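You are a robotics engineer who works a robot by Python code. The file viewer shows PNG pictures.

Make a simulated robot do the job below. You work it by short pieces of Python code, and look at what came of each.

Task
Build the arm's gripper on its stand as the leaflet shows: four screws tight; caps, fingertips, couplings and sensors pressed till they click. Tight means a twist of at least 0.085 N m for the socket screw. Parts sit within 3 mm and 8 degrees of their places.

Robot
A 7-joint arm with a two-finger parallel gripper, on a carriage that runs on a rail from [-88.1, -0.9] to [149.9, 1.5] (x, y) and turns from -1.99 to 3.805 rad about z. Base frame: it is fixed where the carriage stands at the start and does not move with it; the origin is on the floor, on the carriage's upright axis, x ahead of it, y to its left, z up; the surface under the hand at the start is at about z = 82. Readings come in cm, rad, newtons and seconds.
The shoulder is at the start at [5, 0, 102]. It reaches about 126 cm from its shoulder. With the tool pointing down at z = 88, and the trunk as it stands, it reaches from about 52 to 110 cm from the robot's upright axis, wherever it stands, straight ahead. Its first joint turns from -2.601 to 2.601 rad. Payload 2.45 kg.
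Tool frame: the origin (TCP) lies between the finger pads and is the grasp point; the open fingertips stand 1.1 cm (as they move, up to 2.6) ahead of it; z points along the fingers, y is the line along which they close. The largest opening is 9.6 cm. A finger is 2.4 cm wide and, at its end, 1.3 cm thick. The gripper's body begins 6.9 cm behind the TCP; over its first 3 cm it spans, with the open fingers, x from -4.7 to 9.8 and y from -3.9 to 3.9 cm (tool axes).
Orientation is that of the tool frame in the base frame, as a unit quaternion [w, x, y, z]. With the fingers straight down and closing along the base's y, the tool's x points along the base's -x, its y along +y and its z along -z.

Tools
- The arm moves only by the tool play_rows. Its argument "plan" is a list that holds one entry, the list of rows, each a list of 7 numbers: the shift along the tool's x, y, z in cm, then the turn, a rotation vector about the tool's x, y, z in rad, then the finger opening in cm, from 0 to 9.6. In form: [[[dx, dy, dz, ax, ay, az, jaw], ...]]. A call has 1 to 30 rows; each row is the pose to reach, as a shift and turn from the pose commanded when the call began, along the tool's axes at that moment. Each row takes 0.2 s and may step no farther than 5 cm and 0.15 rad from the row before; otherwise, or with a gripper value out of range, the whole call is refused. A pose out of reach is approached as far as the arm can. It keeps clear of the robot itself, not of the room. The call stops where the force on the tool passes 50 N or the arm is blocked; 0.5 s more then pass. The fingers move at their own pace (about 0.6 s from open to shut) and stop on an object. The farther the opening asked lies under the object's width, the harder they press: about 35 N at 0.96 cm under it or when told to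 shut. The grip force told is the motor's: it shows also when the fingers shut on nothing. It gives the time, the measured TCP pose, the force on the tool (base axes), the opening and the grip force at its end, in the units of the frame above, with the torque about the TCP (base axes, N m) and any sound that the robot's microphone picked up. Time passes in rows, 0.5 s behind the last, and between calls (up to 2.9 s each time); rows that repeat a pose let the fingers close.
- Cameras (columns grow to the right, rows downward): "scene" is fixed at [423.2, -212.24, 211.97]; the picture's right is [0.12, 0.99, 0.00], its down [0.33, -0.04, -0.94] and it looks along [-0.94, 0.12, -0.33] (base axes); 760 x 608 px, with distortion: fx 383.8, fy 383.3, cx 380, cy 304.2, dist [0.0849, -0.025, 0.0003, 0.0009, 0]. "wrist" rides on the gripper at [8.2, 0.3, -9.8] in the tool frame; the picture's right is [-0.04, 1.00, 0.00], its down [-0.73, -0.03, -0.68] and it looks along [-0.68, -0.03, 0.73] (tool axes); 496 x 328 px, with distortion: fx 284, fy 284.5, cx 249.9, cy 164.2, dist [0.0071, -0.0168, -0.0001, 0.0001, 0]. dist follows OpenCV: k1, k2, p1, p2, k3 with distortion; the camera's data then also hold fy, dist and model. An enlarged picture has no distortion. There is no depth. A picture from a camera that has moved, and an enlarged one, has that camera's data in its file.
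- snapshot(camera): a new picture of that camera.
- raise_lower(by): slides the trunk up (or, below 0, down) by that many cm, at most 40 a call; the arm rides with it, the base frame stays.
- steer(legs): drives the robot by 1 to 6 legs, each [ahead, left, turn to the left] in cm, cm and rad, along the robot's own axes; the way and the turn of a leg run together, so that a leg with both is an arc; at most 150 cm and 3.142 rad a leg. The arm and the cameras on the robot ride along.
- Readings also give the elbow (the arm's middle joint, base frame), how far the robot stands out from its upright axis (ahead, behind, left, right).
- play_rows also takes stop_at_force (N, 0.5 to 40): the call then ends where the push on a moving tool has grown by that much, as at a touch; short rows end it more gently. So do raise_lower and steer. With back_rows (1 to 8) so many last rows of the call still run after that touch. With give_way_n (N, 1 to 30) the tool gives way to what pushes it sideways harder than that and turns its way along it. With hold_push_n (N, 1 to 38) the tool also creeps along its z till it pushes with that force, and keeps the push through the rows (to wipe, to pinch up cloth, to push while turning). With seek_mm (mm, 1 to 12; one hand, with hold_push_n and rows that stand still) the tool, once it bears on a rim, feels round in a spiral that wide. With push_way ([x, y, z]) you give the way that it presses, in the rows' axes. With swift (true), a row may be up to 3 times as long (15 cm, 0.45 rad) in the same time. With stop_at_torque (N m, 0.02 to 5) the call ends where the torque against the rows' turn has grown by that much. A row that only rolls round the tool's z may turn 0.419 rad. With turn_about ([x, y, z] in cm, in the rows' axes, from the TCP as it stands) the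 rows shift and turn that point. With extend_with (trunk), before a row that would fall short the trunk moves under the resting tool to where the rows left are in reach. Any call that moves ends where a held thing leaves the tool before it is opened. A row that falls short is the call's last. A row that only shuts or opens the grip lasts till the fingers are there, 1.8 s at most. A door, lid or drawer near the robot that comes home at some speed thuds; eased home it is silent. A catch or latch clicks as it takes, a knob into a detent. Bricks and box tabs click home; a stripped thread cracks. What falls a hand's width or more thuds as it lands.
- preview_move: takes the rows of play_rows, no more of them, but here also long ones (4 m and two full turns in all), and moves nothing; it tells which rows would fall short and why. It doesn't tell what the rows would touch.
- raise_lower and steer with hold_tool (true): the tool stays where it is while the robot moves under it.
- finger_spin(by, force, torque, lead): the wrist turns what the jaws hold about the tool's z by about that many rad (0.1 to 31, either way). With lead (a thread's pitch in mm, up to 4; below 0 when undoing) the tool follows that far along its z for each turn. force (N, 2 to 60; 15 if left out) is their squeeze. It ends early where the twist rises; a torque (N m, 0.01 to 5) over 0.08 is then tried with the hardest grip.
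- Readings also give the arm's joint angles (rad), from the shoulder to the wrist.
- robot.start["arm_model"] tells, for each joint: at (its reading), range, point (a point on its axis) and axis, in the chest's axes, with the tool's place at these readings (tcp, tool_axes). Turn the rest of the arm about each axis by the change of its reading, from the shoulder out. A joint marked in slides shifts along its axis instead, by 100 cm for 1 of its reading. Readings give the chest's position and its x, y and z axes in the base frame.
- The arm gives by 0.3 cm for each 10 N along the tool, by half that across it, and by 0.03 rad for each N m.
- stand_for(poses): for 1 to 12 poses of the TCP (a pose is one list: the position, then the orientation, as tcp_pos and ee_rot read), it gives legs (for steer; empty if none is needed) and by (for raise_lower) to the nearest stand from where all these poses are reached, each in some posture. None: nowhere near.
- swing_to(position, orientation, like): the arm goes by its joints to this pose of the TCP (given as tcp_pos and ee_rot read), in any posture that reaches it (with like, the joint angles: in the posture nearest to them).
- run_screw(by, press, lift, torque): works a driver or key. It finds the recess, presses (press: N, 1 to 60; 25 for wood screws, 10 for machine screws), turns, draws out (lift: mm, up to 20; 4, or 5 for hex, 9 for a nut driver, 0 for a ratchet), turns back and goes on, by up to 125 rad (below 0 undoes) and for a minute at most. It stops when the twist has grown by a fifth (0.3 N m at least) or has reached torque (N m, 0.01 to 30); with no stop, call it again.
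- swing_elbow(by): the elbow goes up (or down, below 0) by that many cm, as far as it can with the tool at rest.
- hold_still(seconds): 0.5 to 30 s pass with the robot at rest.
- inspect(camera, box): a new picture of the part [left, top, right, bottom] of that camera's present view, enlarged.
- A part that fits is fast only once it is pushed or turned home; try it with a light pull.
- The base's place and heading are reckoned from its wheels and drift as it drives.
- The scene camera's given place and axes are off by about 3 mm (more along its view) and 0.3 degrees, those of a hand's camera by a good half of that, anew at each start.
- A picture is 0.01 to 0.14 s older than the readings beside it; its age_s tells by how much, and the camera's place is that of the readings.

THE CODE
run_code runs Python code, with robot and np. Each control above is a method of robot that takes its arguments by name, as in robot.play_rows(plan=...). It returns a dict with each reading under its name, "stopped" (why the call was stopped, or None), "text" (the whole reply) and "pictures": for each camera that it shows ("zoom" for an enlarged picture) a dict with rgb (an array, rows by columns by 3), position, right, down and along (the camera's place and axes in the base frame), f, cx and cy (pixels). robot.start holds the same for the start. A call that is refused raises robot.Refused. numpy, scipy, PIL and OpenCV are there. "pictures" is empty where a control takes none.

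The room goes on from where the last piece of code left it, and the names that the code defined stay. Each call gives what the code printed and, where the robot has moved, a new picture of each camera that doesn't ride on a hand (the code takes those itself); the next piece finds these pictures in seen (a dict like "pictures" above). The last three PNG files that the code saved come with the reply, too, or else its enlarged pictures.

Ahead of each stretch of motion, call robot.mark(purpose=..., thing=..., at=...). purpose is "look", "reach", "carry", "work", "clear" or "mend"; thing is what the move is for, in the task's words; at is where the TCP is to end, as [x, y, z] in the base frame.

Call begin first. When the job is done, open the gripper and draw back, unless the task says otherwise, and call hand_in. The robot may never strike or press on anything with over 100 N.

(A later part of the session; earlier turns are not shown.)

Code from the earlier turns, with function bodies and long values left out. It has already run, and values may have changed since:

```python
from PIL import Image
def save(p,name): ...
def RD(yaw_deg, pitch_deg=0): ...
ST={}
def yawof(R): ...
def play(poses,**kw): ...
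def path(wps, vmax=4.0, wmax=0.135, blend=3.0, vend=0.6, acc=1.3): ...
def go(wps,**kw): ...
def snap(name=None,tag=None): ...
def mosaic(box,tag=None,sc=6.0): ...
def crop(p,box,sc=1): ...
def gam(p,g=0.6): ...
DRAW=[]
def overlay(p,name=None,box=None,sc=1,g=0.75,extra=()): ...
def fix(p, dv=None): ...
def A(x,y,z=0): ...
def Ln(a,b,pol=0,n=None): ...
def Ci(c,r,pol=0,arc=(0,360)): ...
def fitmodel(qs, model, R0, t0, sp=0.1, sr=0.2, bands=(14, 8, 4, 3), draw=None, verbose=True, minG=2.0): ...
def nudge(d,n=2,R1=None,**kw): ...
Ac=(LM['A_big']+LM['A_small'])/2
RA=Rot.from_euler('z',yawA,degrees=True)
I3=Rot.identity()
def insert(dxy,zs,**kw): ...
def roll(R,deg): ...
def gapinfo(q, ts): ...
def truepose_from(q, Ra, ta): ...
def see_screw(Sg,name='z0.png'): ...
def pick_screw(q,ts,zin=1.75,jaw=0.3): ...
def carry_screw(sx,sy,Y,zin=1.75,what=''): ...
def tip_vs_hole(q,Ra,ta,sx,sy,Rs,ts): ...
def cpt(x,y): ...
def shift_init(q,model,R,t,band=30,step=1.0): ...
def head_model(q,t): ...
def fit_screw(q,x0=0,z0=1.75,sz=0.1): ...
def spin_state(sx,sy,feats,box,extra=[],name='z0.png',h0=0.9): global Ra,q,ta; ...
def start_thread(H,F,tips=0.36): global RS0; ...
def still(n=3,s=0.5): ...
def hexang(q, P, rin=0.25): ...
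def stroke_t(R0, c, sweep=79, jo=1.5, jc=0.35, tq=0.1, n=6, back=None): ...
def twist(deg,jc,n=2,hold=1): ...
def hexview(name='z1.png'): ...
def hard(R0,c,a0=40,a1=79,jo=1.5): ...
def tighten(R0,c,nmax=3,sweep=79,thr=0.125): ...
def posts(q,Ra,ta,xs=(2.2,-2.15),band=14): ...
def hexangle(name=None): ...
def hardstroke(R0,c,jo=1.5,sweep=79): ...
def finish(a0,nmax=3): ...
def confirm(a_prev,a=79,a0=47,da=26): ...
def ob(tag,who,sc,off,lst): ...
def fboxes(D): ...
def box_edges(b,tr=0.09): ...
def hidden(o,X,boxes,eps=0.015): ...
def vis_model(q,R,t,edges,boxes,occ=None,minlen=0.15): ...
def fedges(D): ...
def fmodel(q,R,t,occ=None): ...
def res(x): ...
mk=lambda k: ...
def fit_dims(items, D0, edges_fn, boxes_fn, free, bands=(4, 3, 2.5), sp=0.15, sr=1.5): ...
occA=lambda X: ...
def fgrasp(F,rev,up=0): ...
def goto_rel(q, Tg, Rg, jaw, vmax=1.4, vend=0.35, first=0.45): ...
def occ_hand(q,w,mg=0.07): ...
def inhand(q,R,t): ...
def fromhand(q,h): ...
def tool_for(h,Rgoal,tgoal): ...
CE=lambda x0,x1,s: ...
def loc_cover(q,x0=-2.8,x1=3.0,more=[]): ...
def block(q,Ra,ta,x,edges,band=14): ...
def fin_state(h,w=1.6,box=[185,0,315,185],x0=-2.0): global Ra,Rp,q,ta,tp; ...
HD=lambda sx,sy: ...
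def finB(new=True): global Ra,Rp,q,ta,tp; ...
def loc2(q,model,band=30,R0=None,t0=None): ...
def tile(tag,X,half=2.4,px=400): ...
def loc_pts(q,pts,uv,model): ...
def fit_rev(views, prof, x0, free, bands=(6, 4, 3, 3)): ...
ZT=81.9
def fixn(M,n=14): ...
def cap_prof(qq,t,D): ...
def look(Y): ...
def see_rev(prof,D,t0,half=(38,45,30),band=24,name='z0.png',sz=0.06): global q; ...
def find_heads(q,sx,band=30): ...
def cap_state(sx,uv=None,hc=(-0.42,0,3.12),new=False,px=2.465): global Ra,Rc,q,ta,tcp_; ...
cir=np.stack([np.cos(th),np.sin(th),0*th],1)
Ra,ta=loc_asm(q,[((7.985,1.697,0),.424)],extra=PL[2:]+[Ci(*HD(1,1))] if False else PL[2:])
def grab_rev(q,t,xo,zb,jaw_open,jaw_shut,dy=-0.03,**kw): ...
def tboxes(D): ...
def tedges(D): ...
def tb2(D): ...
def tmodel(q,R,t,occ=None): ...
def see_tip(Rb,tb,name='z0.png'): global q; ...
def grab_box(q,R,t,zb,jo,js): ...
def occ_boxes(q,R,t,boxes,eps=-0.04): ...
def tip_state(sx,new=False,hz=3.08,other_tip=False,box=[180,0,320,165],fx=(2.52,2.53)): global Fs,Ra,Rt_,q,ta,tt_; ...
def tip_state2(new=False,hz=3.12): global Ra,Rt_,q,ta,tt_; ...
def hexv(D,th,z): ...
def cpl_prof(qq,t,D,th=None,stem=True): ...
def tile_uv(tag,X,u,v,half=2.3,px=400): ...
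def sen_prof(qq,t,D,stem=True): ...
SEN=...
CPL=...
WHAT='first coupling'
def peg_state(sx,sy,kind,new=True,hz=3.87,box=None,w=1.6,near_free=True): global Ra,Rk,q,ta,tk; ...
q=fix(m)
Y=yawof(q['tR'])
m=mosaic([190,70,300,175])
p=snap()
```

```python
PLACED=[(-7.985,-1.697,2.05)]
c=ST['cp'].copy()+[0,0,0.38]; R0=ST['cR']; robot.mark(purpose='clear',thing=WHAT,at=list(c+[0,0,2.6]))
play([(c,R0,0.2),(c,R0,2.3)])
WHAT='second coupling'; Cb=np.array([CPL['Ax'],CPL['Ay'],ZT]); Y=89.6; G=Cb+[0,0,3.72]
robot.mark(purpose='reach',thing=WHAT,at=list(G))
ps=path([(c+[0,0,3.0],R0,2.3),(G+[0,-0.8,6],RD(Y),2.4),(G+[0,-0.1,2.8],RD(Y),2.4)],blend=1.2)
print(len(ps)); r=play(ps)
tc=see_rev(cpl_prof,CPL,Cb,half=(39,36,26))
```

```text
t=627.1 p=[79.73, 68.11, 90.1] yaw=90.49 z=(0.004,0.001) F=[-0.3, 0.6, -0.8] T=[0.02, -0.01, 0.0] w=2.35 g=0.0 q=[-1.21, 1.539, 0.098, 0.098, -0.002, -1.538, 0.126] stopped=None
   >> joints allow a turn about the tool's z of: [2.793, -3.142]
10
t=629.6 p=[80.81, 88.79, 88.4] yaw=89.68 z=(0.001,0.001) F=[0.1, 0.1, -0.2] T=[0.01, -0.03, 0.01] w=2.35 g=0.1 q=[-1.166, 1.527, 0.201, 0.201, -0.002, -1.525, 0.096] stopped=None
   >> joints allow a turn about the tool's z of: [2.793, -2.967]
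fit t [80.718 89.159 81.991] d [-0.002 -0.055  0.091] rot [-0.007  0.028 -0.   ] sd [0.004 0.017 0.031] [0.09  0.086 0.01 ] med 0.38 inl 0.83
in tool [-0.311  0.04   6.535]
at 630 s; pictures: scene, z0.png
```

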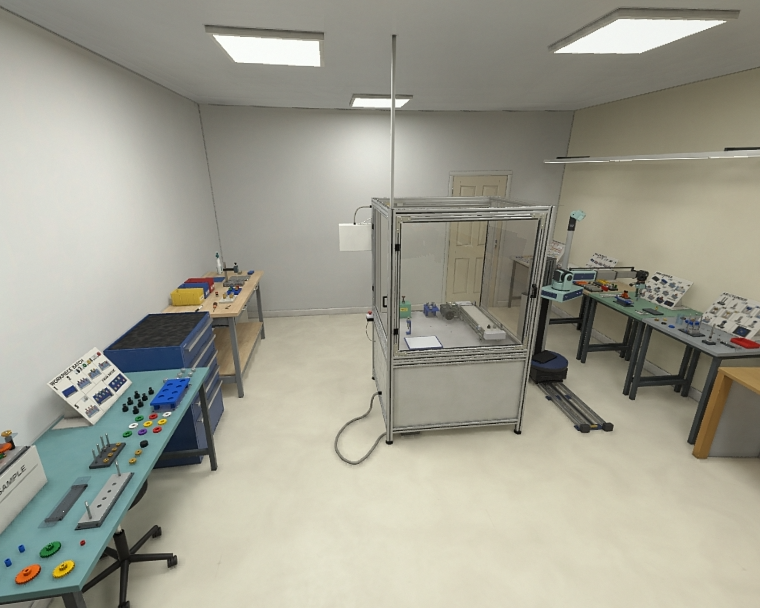

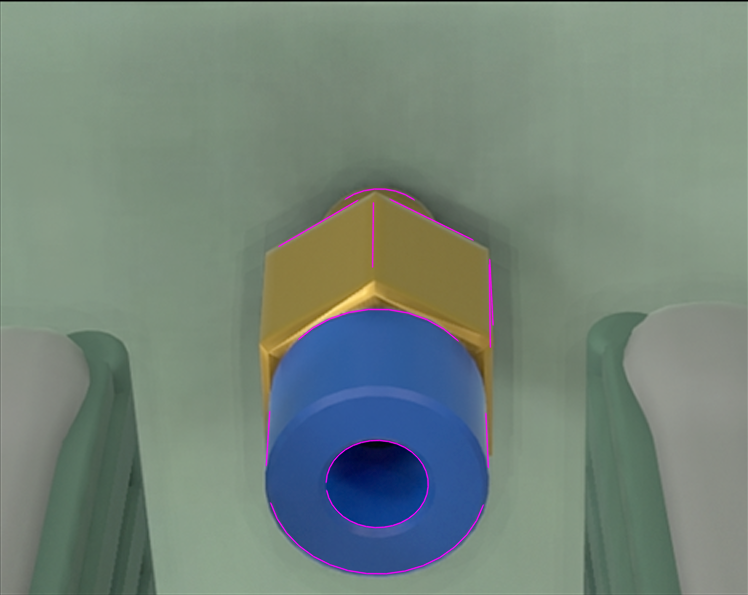

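```python
r=grab_rev(q,tc,0,3.7,2.3,0.2,dy=-0.05)
def hand_fit(q,kind,hz,th=None):
    D=CPL if kind=='c' else SEN; Y=yawof(q['tR']); pr=(lambda t:cpl_prof(q,t,D,th=(Y+0.01)%60)[:6]) if kind=='c' else (lambda t:sen_prof(q,t,D))
    t0=q['tp']+q['tR'].apply([0,0,hz]); t1=shift_init(q,pr(t0)[:5],I3,t0,band=28); Rk,tk=fitmodel(q,pr(t1),I3,t1,[0.3,0.3,0.3],[1,1,0.1],bands=(7,5,3,3))
    print('in tool',q['tR'].inv().apply(tk-q['tp'])); return Rk,tk
q=fix(mosaic([211,85,289,160])); DRAW.clear(); hand_fit(q,'c',3.7); overlay(q,'z1.png',sc=1.5)
if 1.2<r['gripper_width']<1.7 and abs(r['force'][2])<5:
    Rt=RD(90.5); T=A(-7.985,1.697+0.1,0.75)+[0,0,3.75]; p0=ST['cp'].copy(); R0=ST['cR']; j=ST['jaw']
    robot.mark(purpose='carry',thing=WHAT,at=list(T+[0,0,-1.6]))
    r=go([(p0+[0,0,6.5],R0,j),(T+[0,1.2,2.2],Rt,j),(T+[0,0,0.8],Rt,j),(T,Rt,j)],blend=2.0)
    q=fix(mosaic([150,10,310,160])); DRAW.clear(); Rk,tk=hand_fit(q,'c',3.8); overlay(q,'z0.png')
```

```text
t=631.3 p=[80.63, 89.23, 85.39] yaw=89.68 z=(0.001,0.001) F=[0.7, -0.3, -0.1] T=[-0.02, -0.03, -0.04] w=1.6 g=34.8 q=[-1.166, 1.494, 0.202, 0.202, -0.002, -1.492, 0.096] stopped=None
   >> mean force: [-0.28, -0.07, 0.32] | joints allow a turn about the tool's z of: [2.793, -2.967]
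fit t [80.785 89.201 81.957] d [-0.031 -0.095  0.129] rot [ 0.21   0.536 -0.   ] sd [0.014 0.02  0.032] [0.194 0.291 0.1  ] med 0.41 inl 1.00
in tool [0.054 0.01  3.57 ]
t=633.9 p=[79.71, 71.18, 91.39] yaw=90.49 z=(0.001,0.004) F=[0.4, 0.4, -0.7] T=[0.03, -0.04, 0.02] w=1.6 g=34.9 q=[-1.203, 1.559, 0.112, 0.112, -0.002, -1.555, 0.119] stopped=None
   >> joints allow a turn about the tool's z of: [2.793, -3.142]
fit t [79.7   71.011 87.756] d [-0.044 -0.174  0.226] rot [ 0.268  0.685 -0.   ] sd [0.014 0.022 0.036] [0.199 0.289 0.1  ] med 0.43 inl 0.94
in tool [0.056 0.012 3.574]
at 634 s; pictures: scene, z1.png, z0.png
```

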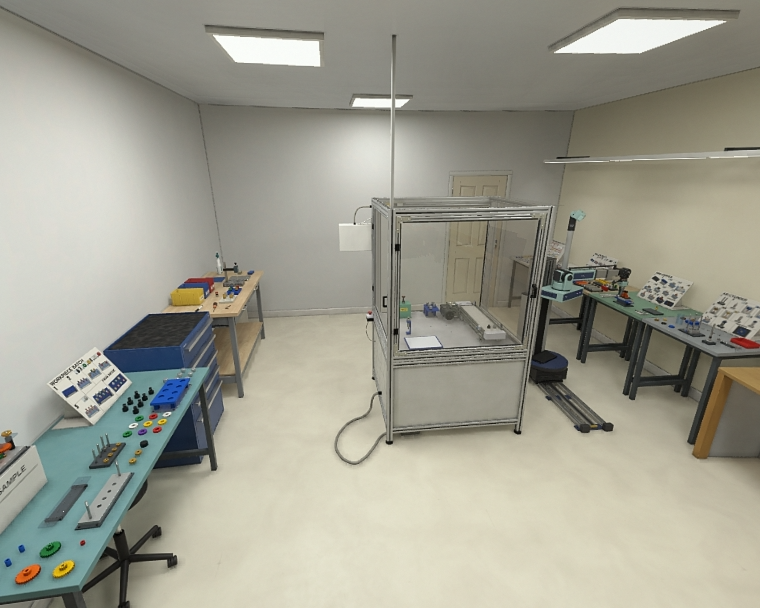

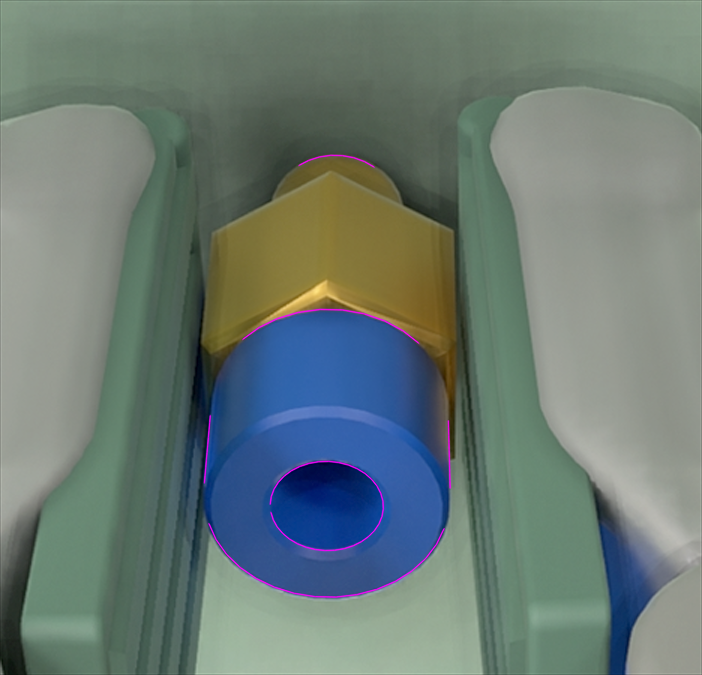

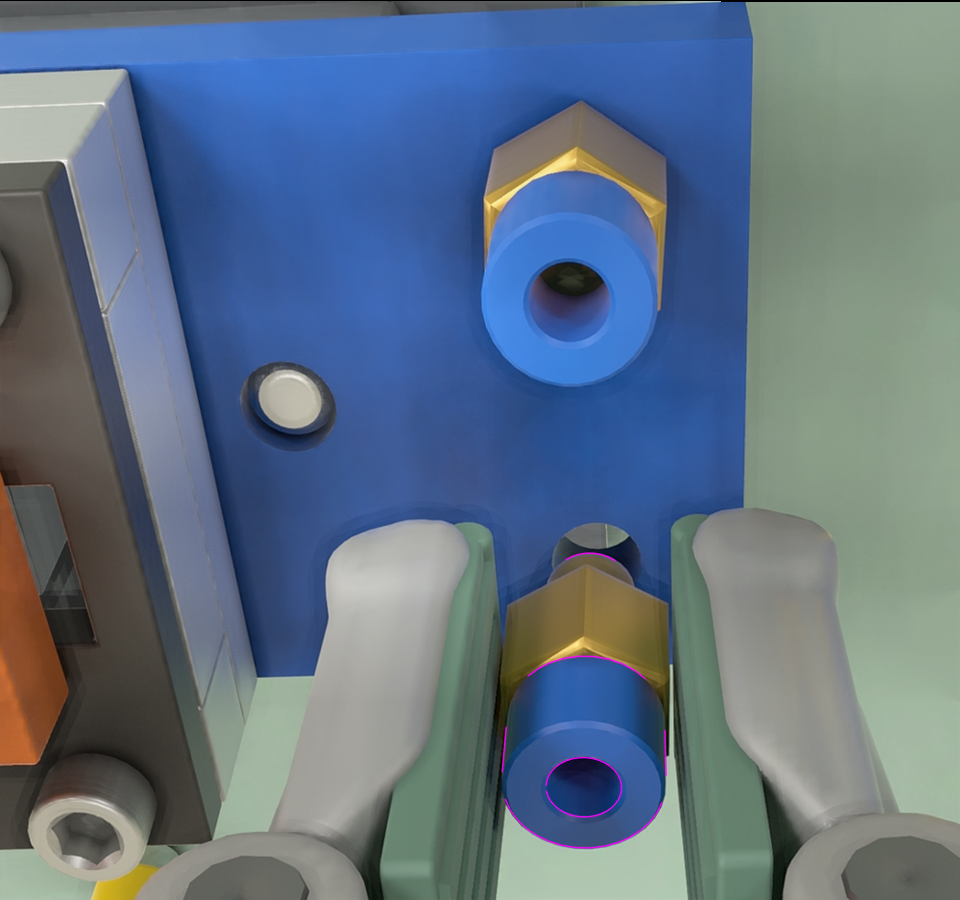

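```python
def peg2(sx,sy,kind,hz,box=None,hy_=None):
    # depth in the hand is taken as known (hz); plate from its edges and free holes
    global q,Ra,ta,Rk,tk
    if box: q=fix(mosaic(box))
    DRAW.clear(); D=CPL if kind=='c' else SEN; w=1.6 if kind=='c' else 1.4; oc=occ_hand(q,w,0.1); Y=yawof(q['tR'])
    pr=(lambda t:cpl_prof(q,t,D,th=(Y+0.01)%60)[:6]) if kind=='c' else (lambda t:sen_prof(q,t,D))
    t0=q['tp']+q['tR'].apply([0,0,hz]); t1=shift_init(q,pr(t0)[:5],I3,t0,band=28); Rk,tk=fitmodel(q,pr(t1),I3,t1,[0.3,0.3,0.012],[1,1,0.1],bands=(7,5,3,3),verbose=False)
    ob=occ_boxes(q,I3,tk,[(-.8,.8,-.8,.8,0.8,D['h']),(-.42,.42,-.42,.42,0,0.9)])
    blocks=[(-4.5,4.5,-2.95,2.95,0,3.2),(-3.8,3.8,-1.2,1.2,3,5.3),(-1.9,1.9,-1,1,3,8.8)]+[(x-.8,x+.8,y-.8,y+.8,0,h) for x,y,h in PLACED]; oa=occ_boxes(q,RA,Ac,blocks,-0.1)
    occ=lambda X:oc(X)|ob(X)|oa(X)
    L=vis_model(q,RA,Ac,[Ln([sx*4.6,s_*2.893,0],[sx*9.3,s_*2.893,0]) for s_ in(1,-1)]+[Ln([sx*9.39,-2.8,0],[sx*9.39,2.8,0])],[],occ); H=[]
    for c_,r_ in[((sx*7.985,1.697,0),.424),((sx*7.985,-1.697,0),.424),((sx*5.291,0,0),.598 if sx>0 else .427)]:
        if any(abs(c_[0]-x)+abs(c_[1]-y)<.1 for x,y,h in PLACED): continue
        for a0 in range(0,360,60):
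            a_=np.radians(np.arange(a0,a0+61,15)); X=A(*c_)+r_*np.stack([np.cos(a_),np.sin(a_),0*a_],1)
            if not occ(X).any(): H.append(Ci(c_,r_,arc=(a0,a0+60)))
    Ra,ta=loc2(q,L+H,band=26)
    Hn=ta+Ra.apply([sx*7.985,sy*1.697,0]); d=Ra.inv().apply(tk-Hn); print('in tool',q['tR'].inv().apply(tk-q['tp']),'stem end from hole',d,'tilt',np.degrees((Ra.inv()*Rk).as_euler('xyz'))[:2])
    overlay(q,'z0.png',extra=[Hn+0.424*cir]); return d
d=peg2(-1,1,'c',3.65)
```

```text
fit t [87.659 69.688 86.833] d [ 0.039  0.008 -0.024] rot [ 0.024 -0.017  0.009] sd [0.002 0.007 0.014] [0.093 0.094 0.054] med 0.23 inl 0.95
asm shift [-0.054 -0.087 -0.024]
in tool [0.015 0.008 3.646] stem end from hole [ 0.043 -0.261  0.853] tilt [-0.003  0.666]
at 634 s; pictures: z0.png
```

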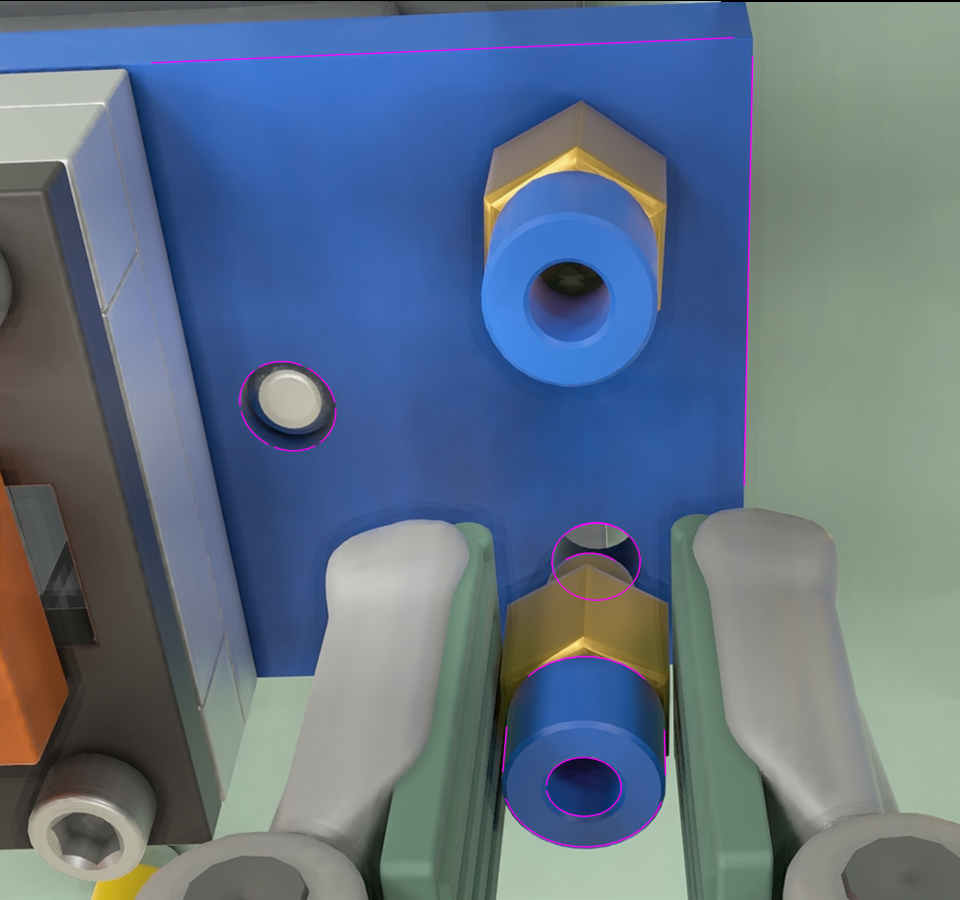

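```python
r=nudge([-0.04,0.21,-0.6],n=2); d=peg2(-1,1,'c',3.65,box=[150,10,310,160])
```

```text
t=634.8 p=[79.71, 71.36, 90.85] yaw=90.81 z=(0.003,0.003) F=[-0.7, 0.3, -0.3] T=[-0.01, 0.01, 0.0] w=1.6 g=34.4 q=[-1.204, 1.552, 0.113, 0.113, -0.002, -1.546, 0.117] stopped=None
   >> joints allow a turn about the tool's z of: [2.793, -3.142]
fit t [87.834 69.817 86.868] d [-0.029 -0.002  0.011] rot [ 0.006 -0.026  0.01 ] sd [0.002 0.007 0.013] [0.093 0.094 0.053] med 0.24 inl 0.93
asm shift [0.121 0.041 0.011]
in tool [0.009 0.003 3.646] stem end from hole [-0.029 -0.026  0.305] tilt [0.053 0.448]
at 635 s; pictures: scene, z0.png
```

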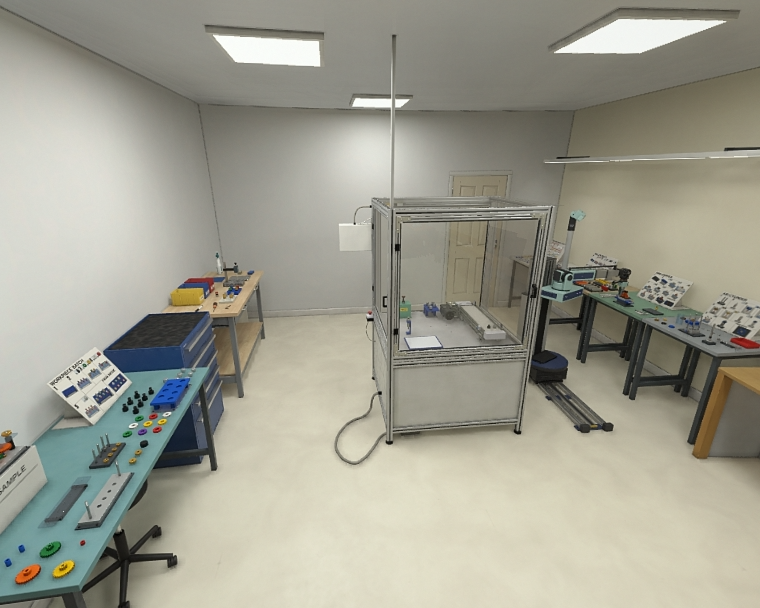

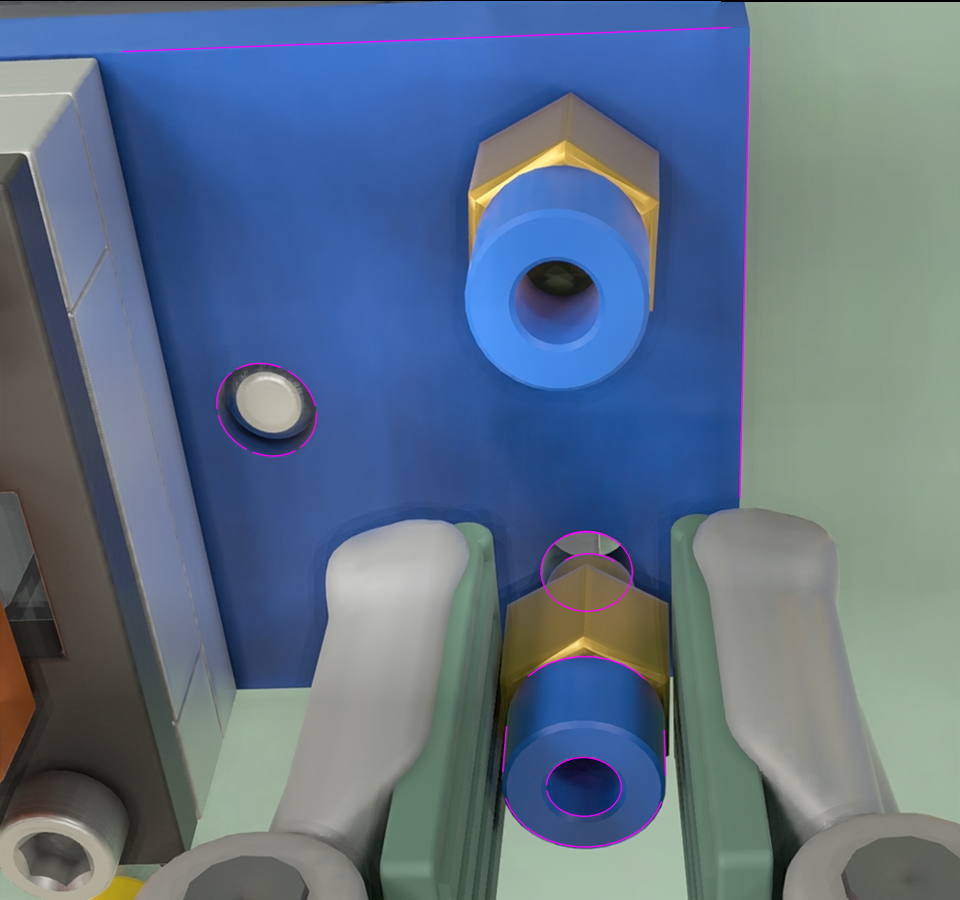

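```python
robot.mark(purpose='work',thing=WHAT,at=list(ST['cp']+[0,0,-1.2]))
r=insert([0.02,0.0],[0.09,0.2,0.32,0.46,0.62,0.8,0.97,1.12,1.26,1.39,1.5,1.6],stop_at_force=14)
m=mosaic([150,10,310,160]); save(gam(m,0.75),'z0.png')
```

```text
t=637.5 p=[79.67, 71.4, 89.74] yaw=90.81 z=(0.001,0.004) F=[-0.1, -3.3, 12.0] T=[-0.03, -0.01, -0.02] w=1.6 g=34.9 q=[-1.203, 1.534, 0.113, 0.113, -0.002, -1.529, 0.117] stopped=None
   >> joints allow a turn about the tool's z of: [2.793, -3.142] | heard: snap
at 638 s; pictures: scene, z0.png
```

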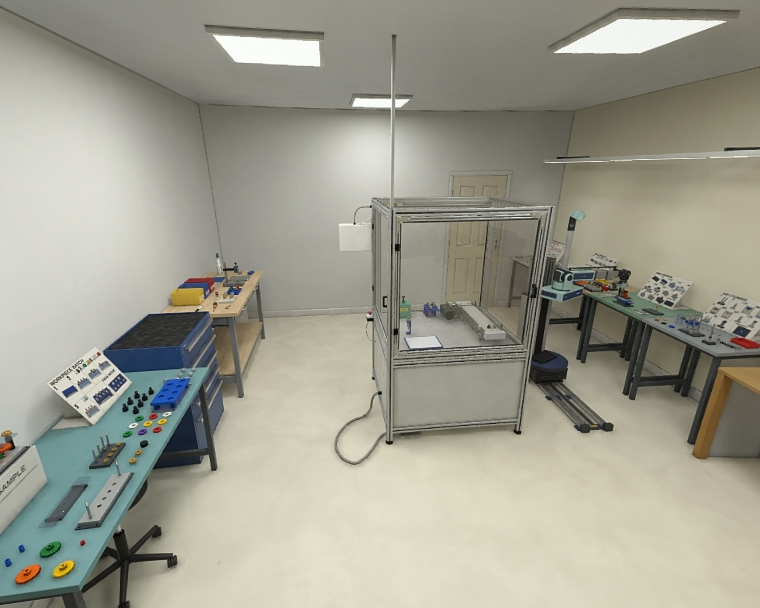

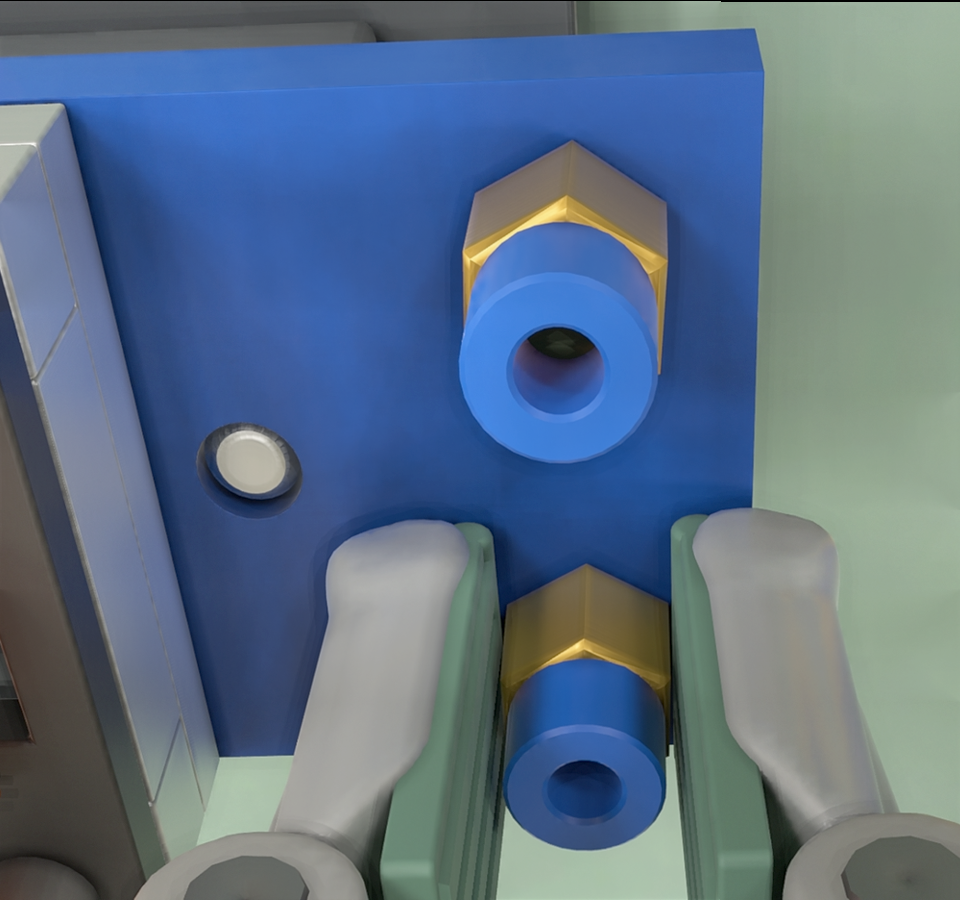

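```python
PLACED=[(-7.985,-1.697,2.05),(-7.985,1.697,2.05)]
c=ST['cp'].copy()+[0,-0.05,0.38]; R0=ST['cR']; robot.mark(purpose='clear',thing=WHAT,at=list(c+[0,0,2.8]))
play([(c,R0,0.2),(c,R0,2.3)])
WHAT='first yellow sensor'; Sb=np.array([SEN['Ax'],SEN['Ay'],ZT]); Y=42; G=Sb+[0,0,4.15]
robot.mark(purpose='reach',thing=WHAT,at=list(G))
ps=path([(c+[0,0,3.2],R0,2.3),(c+[1.5,5.0,3.4],RD(68),2.3),(G+[0,0,6],RD(Y),2.3),(G+[0,-0.05,3.0],RD(Y),2.3)],blend=1.3)
print(len(ps)); r=play(ps)
tc=see_rev(sen_prof,SEN,Sb,half=(39,38,30))
```

```text
t=638.3 p=[79.69, 71.43, 89.69] yaw=90.81 z=(0.003,0.006) F=[1.3, 0.2, 1.9] T=[0.03, -0.06, -0.02] w=2.3 g=0.5 q=[-1.204, 1.534, 0.113, 0.113, -0.003, -1.529, 0.117] stopped=None
   >> joints allow a turn about the tool's z of: [2.793, -3.142]
11
t=641.0 p=[86.61, 79.14, 89.05] yaw=41.94 z=(0.001,0.003) F=[-1.3, -0.8, -0.1] T=[0.0, 0.03, -0.05] w=2.27 g=0.0 q=[-1.1, 1.531, 0.15, 0.15, 0.0, -1.527, 0.862] stopped=None
   >> joints allow a turn about the tool's z of: [2.094, -3.84]
fit t [86.536 79.392 81.902] d [ 0.004 -0.016  0.002] rot [ 0.02  -0.046 -0.   ] sd [0.013 0.011 0.031] [0.087 0.087 0.01 ] med 0.31 inl 0.82
in tool [0.014 0.179 7.161]
at 641 s; pictures: scene, z0.png
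```

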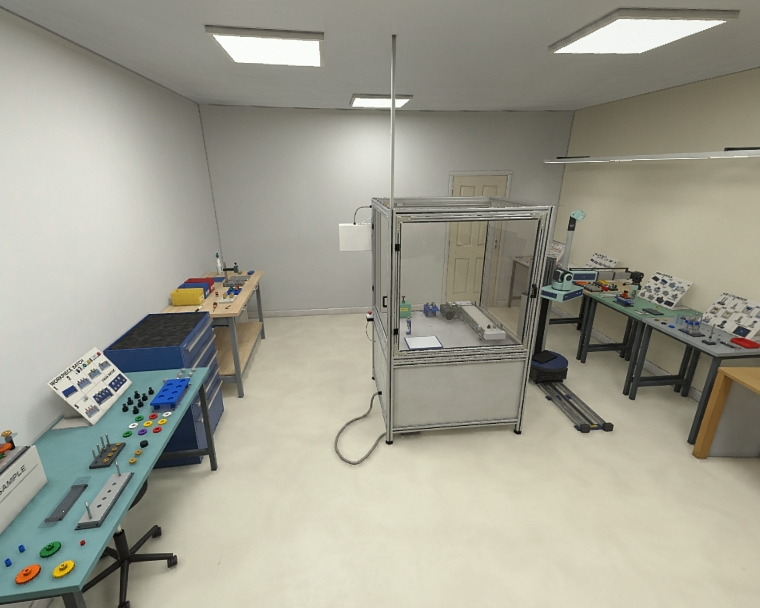

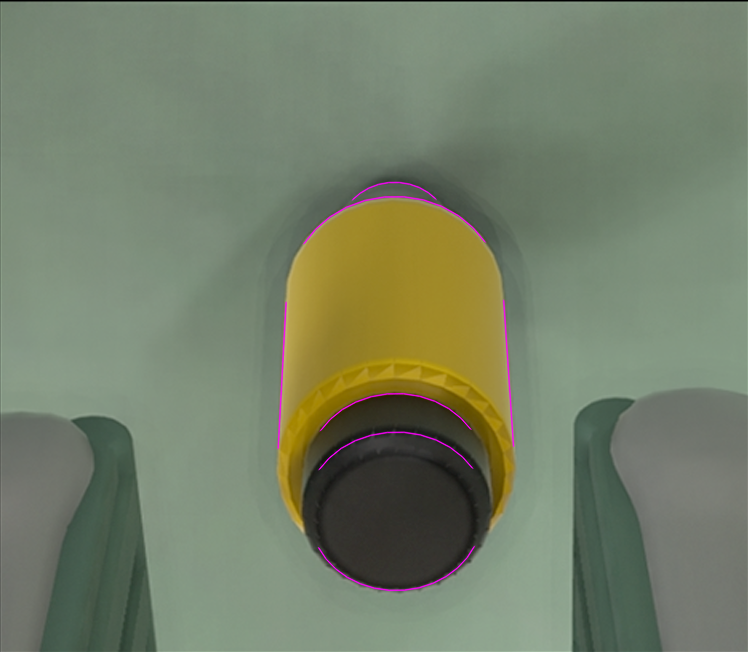

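```python
r=grab_rev(q,tc,0,4.12,2.2,0.1,dy=-0.02)
q=fix(mosaic([211,85,289,165])); DRAW.clear(); Rk,tk=hand_fit(q,'s',4.15); overlay(q,'z1.png',sc=1.5); HZ=q['tR'].inv().apply(tk-q['tp'])[2]
if 1.1<r['gripper_width']<1.6 and abs(r['force'][2])<5:
    Rt=RD(90.5); T=A(7.985,-1.697+0.15,0.6)+[0,0,4.15]; p0=ST['cp'].copy(); R0=ST['cR']; j=ST['jaw']
    robot.mark(purpose='carry',thing=WHAT,at=list(T+[0,0,-1.45]))
    r=go([(p0+[0,0.2,7.5],R0,j),(np.r_[T[0]+0.2,75.5,94.2],RD(86),j),(T+[0,0.3,1.9],Rt,j),(T,Rt,j)],blend=2.2,wmax=0.145)
    BX=[190,50,340,175]; q=fix(mosaic(BX)); DRAW.clear(); hand_fit(q,'s',HZ); d=peg2(1,-1,'s',HZ+0.05)
```

```text
t=642.7 p=[86.55, 79.34, 86.01] yaw=41.94 z=(0.001,0.003) F=[0.2, -0.8, -0.1] T=[0.03, -0.01, 0.01] w=1.39 g=35.0 q=[-1.101, 1.491, 0.152, 0.152, 0.0, -1.487, 0.862] stopped=None
   >> mean force: [-0.08, 0.04, -0.01] | joints allow a turn about the tool's z of: [2.094, -3.84]
fit t [86.675 79.258 81.977] d [ 0.002 -0.056  0.009] rot [-0.841 -0.348 -0.001] sd [0.016 0.014 0.037] [0.19  0.181 0.1  ] med 0.62 inl 0.76
in tool [-0.039 -0.037  4.141]
t=645.7 p=[95.76, 68.16, 91.74] yaw=90.49 z=(0.003,0.003) F=[0.3, -0.7, 0.1] T=[-0.01, 0.02, 0.03] w=1.39 g=35.0 q=[-0.965, 1.562, 0.096, 0.096, -0.003, -1.559, -0.119] stopped=None
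   >> joints allow a turn about the tool's z of: [3.142, -2.793]
fit t [95.821 67.989 87.687] d [ 0.029 -0.07   0.123] rot [ 0.396 -1.327  0.001] sd [0.007 0.022 0.039] [0.199 0.179 0.1  ] med 0.74 inl 0.63
in tool [ 0.028 -0.05   4.017]
fit t [87.715 69.797 86.912] d [ 0.005 -0.028  0.055] rot [ 0.012  0.003 -0.022] sd [0.006 0.017 0.026] [0.098 0.094 0.081] med 0.15 inl 0.82
asm shift [0.002 0.021 0.055]
in tool [-0.062 -0.04   4.191] stem end from hole [ 0.096 -0.089  0.602] tilt [-0.414 -1.294]
at 646 s; pictures: scene, z1.png, z0.png
```

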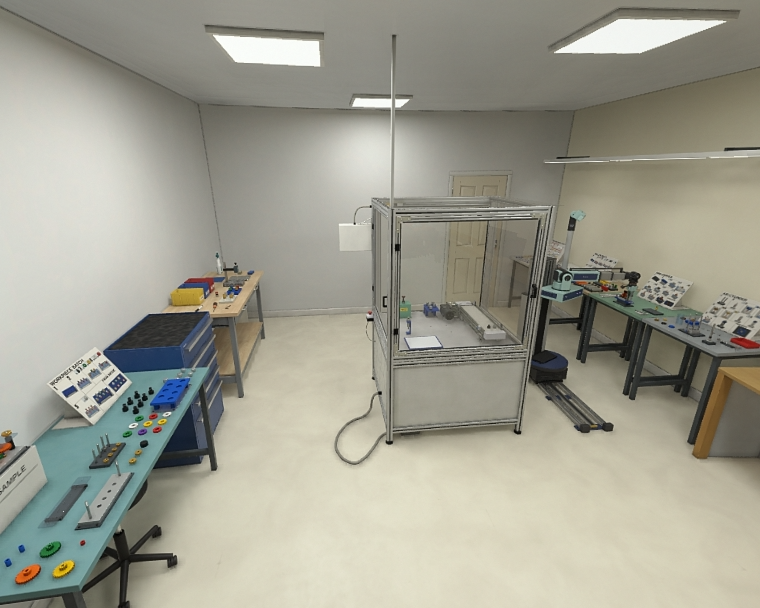

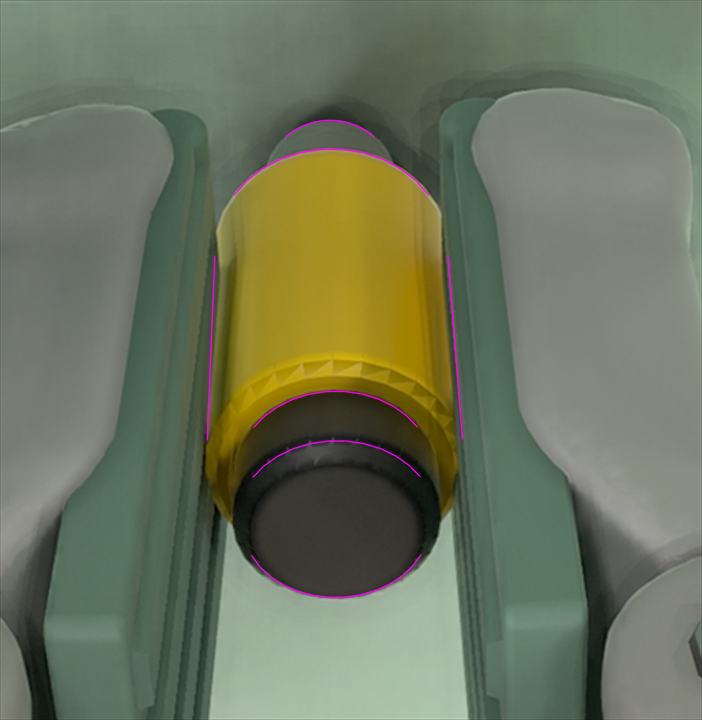

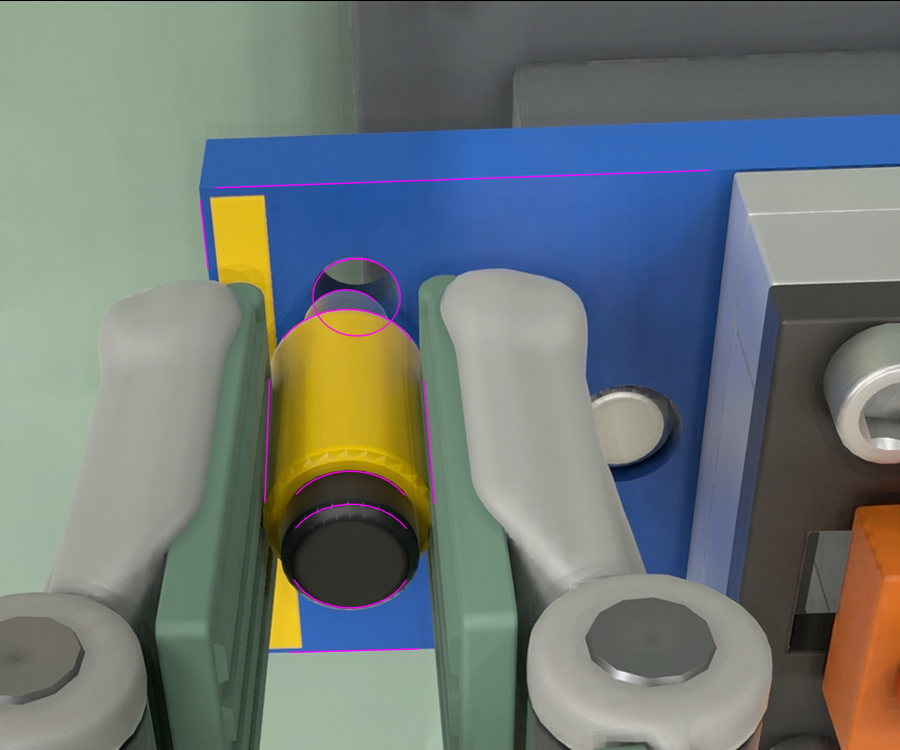

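```python
r=nudge([-0.1,0.07,-0.38],n=2); d=peg2(1,-1,'s',4.15,box=BX)
```

```text
t=646.5 p=[95.65, 68.07, 91.31] yaw=90.49 z=(0.003,0.003) F=[-0.1, 0.3, 0.0] T=[0.0, 0.0, -0.01] w=1.39 g=35.0 q=[-0.967, 1.559, 0.096, 0.096, -0.003, -1.553, -0.117] stopped=None
   >> joints allow a turn about the tool's z of: [3.142, -2.793]
fit t [87.595 69.838 86.735] d [ 0.012  0.095 -0.122] rot [-0.023  0.018 -0.001] sd [0.006 0.017 0.025] [0.098 0.094 0.08 ] med 0.09 inl 0.90
asm shift [-0.118  0.062 -0.122]
in tool [-0.043 -0.044  4.15 ] stem end from hole [ 0.008 -0.116  0.341] tilt [-0.234 -1.281]
at 647 s; pictures: scene, z0.png
```

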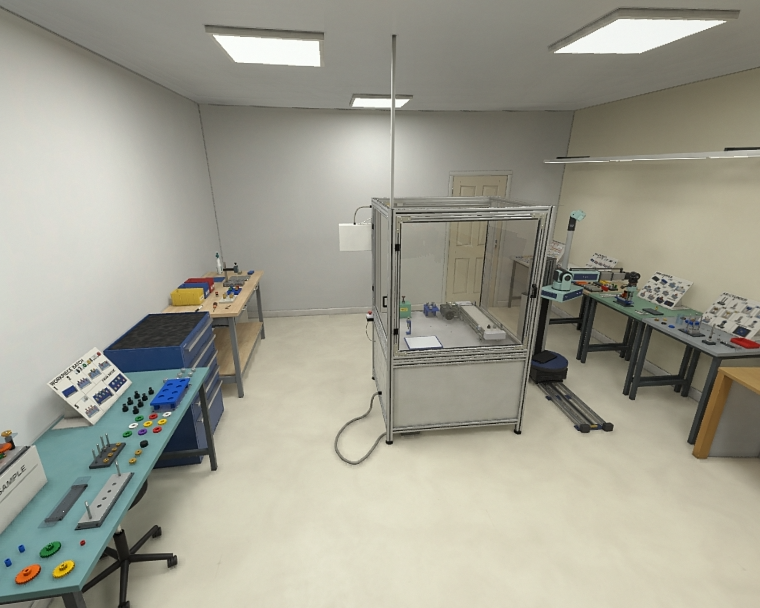

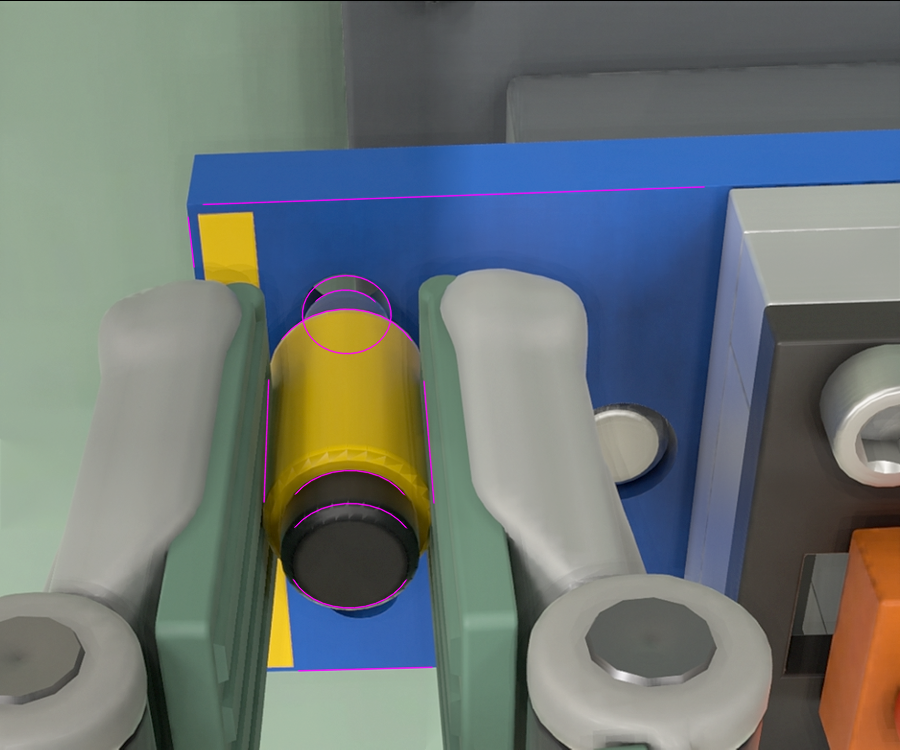

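```python
robot.mark(purpose='work',thing=WHAT,at=list(ST['cp']+[0,0.08,-1.2]))
r=insert([0.0,0.08],[0.04,0.12,0.22,0.33,0.45,0.58,0.7],stop_at_force=6); d=peg2(1,-1,'s',4.15,box=BX)
```

```text
t=648.6 p=[95.62, 68.19, 90.79] yaw=90.49 z=(0.004,0.001) F=[1.0, -0.9, -0.2] T=[-0.04, 0.0, -0.02] w=1.39 g=34.7 q=[-0.967, 1.552, 0.096, 0.096, -0.003, -1.548, -0.115] stopped=stopped in row 7: the force on the tool changed by as much as was asked; the commanded pose now lies on the row's line, as far along as the tool got
   >> joints allow a turn about the tool's z of: [3.142, -2.793] | stopped in row 7: the force on the tool changed by as much as was asked; the commanded pose now lies on the row's line, as far along as the tool got
fit t [87.736 69.755 86.912] d [-0.003 -0.033  0.055] rot [ 0.009 -0.001 -0.015] sd [0.007 0.016 0.025] [0.098 0.093 0.075] med 0.08 inl 0.94
asm shift [ 0.023 -0.021  0.055]
in tool [-0.045 -0.041  4.15 ] stem end from hole [-0.015  0.03  -0.128] tilt [-0.225 -1.28 ]
at 649 s; pictures: scene, z0.png
```

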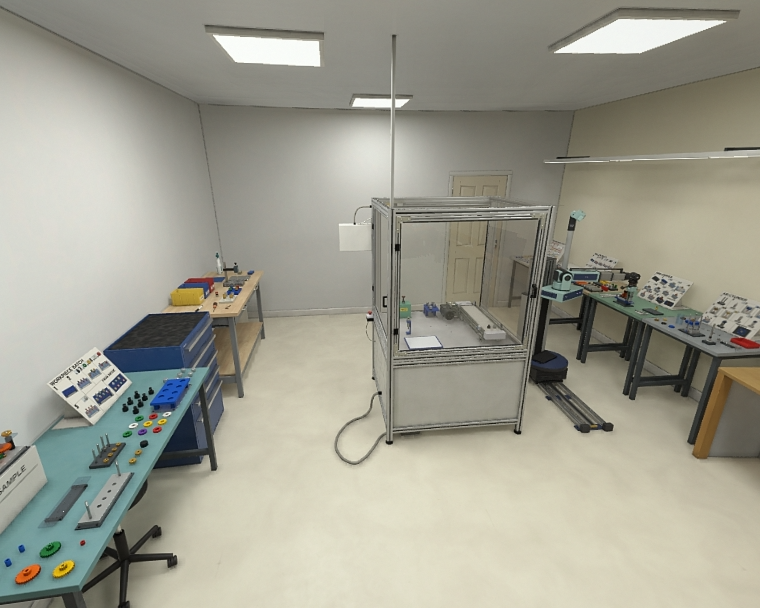

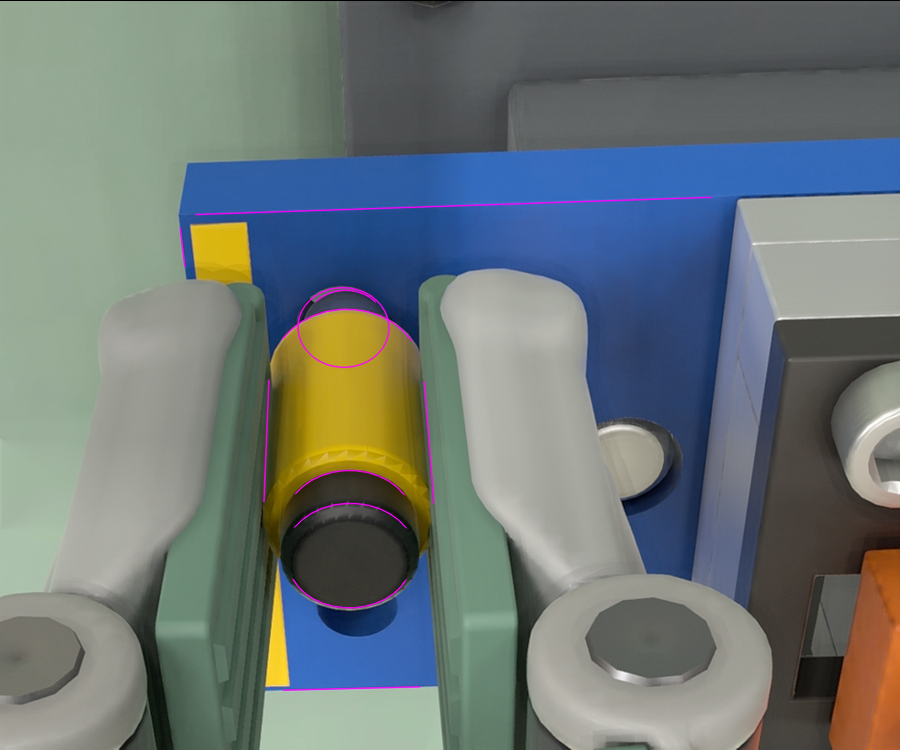

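```python
import inspect as _i
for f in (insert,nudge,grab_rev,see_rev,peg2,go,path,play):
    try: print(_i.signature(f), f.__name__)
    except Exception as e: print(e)
print(ST, PLACED, SEN)
r=insert([0.02,-0.02],[0.08,0.2,0.35,0.5,0.65,0.8,0.93,1.05,1.15],stop_at_force=14)
print(r['text'] if isinstance(r,dict) else r)
```

```text
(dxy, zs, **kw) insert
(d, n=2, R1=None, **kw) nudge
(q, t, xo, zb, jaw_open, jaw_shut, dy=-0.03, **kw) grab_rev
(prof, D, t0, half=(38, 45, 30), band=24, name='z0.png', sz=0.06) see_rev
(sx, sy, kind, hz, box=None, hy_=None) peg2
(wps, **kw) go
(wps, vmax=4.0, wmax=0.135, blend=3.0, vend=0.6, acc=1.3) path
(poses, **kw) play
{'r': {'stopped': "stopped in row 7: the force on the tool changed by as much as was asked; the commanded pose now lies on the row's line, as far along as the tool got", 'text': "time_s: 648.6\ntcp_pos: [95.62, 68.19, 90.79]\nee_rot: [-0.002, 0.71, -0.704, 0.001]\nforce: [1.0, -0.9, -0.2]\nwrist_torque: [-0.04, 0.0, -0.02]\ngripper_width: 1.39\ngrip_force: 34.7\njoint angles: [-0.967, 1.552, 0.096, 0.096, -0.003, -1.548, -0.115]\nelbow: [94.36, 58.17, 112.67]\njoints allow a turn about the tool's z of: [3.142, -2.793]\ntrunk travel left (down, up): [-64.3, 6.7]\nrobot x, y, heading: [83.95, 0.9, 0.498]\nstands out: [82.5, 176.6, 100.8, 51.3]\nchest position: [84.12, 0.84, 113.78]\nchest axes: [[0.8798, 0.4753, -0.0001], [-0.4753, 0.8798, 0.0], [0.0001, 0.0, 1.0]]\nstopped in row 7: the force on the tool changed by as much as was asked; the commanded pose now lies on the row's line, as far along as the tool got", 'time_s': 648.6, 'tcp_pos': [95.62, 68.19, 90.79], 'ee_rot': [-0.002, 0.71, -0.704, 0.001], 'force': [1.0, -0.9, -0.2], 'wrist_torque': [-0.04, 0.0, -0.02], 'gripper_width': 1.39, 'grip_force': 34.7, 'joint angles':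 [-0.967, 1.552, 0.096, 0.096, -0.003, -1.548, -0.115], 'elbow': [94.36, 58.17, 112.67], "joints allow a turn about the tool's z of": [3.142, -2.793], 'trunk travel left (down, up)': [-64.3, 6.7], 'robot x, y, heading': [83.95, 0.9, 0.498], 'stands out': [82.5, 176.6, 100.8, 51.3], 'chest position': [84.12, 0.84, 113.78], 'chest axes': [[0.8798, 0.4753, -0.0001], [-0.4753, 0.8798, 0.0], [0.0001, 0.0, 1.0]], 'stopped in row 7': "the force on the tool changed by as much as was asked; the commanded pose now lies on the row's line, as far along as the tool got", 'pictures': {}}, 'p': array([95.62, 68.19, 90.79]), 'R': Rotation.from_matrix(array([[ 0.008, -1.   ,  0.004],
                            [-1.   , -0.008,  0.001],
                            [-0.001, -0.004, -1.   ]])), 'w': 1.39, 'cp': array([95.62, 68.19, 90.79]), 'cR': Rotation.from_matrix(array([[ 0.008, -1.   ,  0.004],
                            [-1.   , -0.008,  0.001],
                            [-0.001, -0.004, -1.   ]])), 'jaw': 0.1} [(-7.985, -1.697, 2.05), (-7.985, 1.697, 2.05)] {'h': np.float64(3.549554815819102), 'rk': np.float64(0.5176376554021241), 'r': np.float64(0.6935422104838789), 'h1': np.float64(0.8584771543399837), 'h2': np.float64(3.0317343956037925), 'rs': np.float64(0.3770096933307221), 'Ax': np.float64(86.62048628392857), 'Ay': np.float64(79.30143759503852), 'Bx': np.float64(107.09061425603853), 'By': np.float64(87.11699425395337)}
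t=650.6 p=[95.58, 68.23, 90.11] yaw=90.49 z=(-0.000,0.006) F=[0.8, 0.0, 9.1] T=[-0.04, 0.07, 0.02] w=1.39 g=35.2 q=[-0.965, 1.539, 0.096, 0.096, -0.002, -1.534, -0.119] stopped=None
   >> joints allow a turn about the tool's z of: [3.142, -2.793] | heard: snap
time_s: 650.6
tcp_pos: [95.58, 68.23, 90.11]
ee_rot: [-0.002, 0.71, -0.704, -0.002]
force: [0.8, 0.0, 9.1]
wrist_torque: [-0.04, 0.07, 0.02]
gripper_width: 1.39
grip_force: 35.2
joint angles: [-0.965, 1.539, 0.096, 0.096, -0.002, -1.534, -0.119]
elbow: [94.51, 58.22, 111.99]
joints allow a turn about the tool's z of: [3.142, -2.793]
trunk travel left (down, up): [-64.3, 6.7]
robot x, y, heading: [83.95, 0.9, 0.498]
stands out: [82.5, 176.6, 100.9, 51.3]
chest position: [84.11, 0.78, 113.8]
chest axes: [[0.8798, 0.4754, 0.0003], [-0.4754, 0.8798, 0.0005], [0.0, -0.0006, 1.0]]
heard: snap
at 651 s; pictures: scene
```

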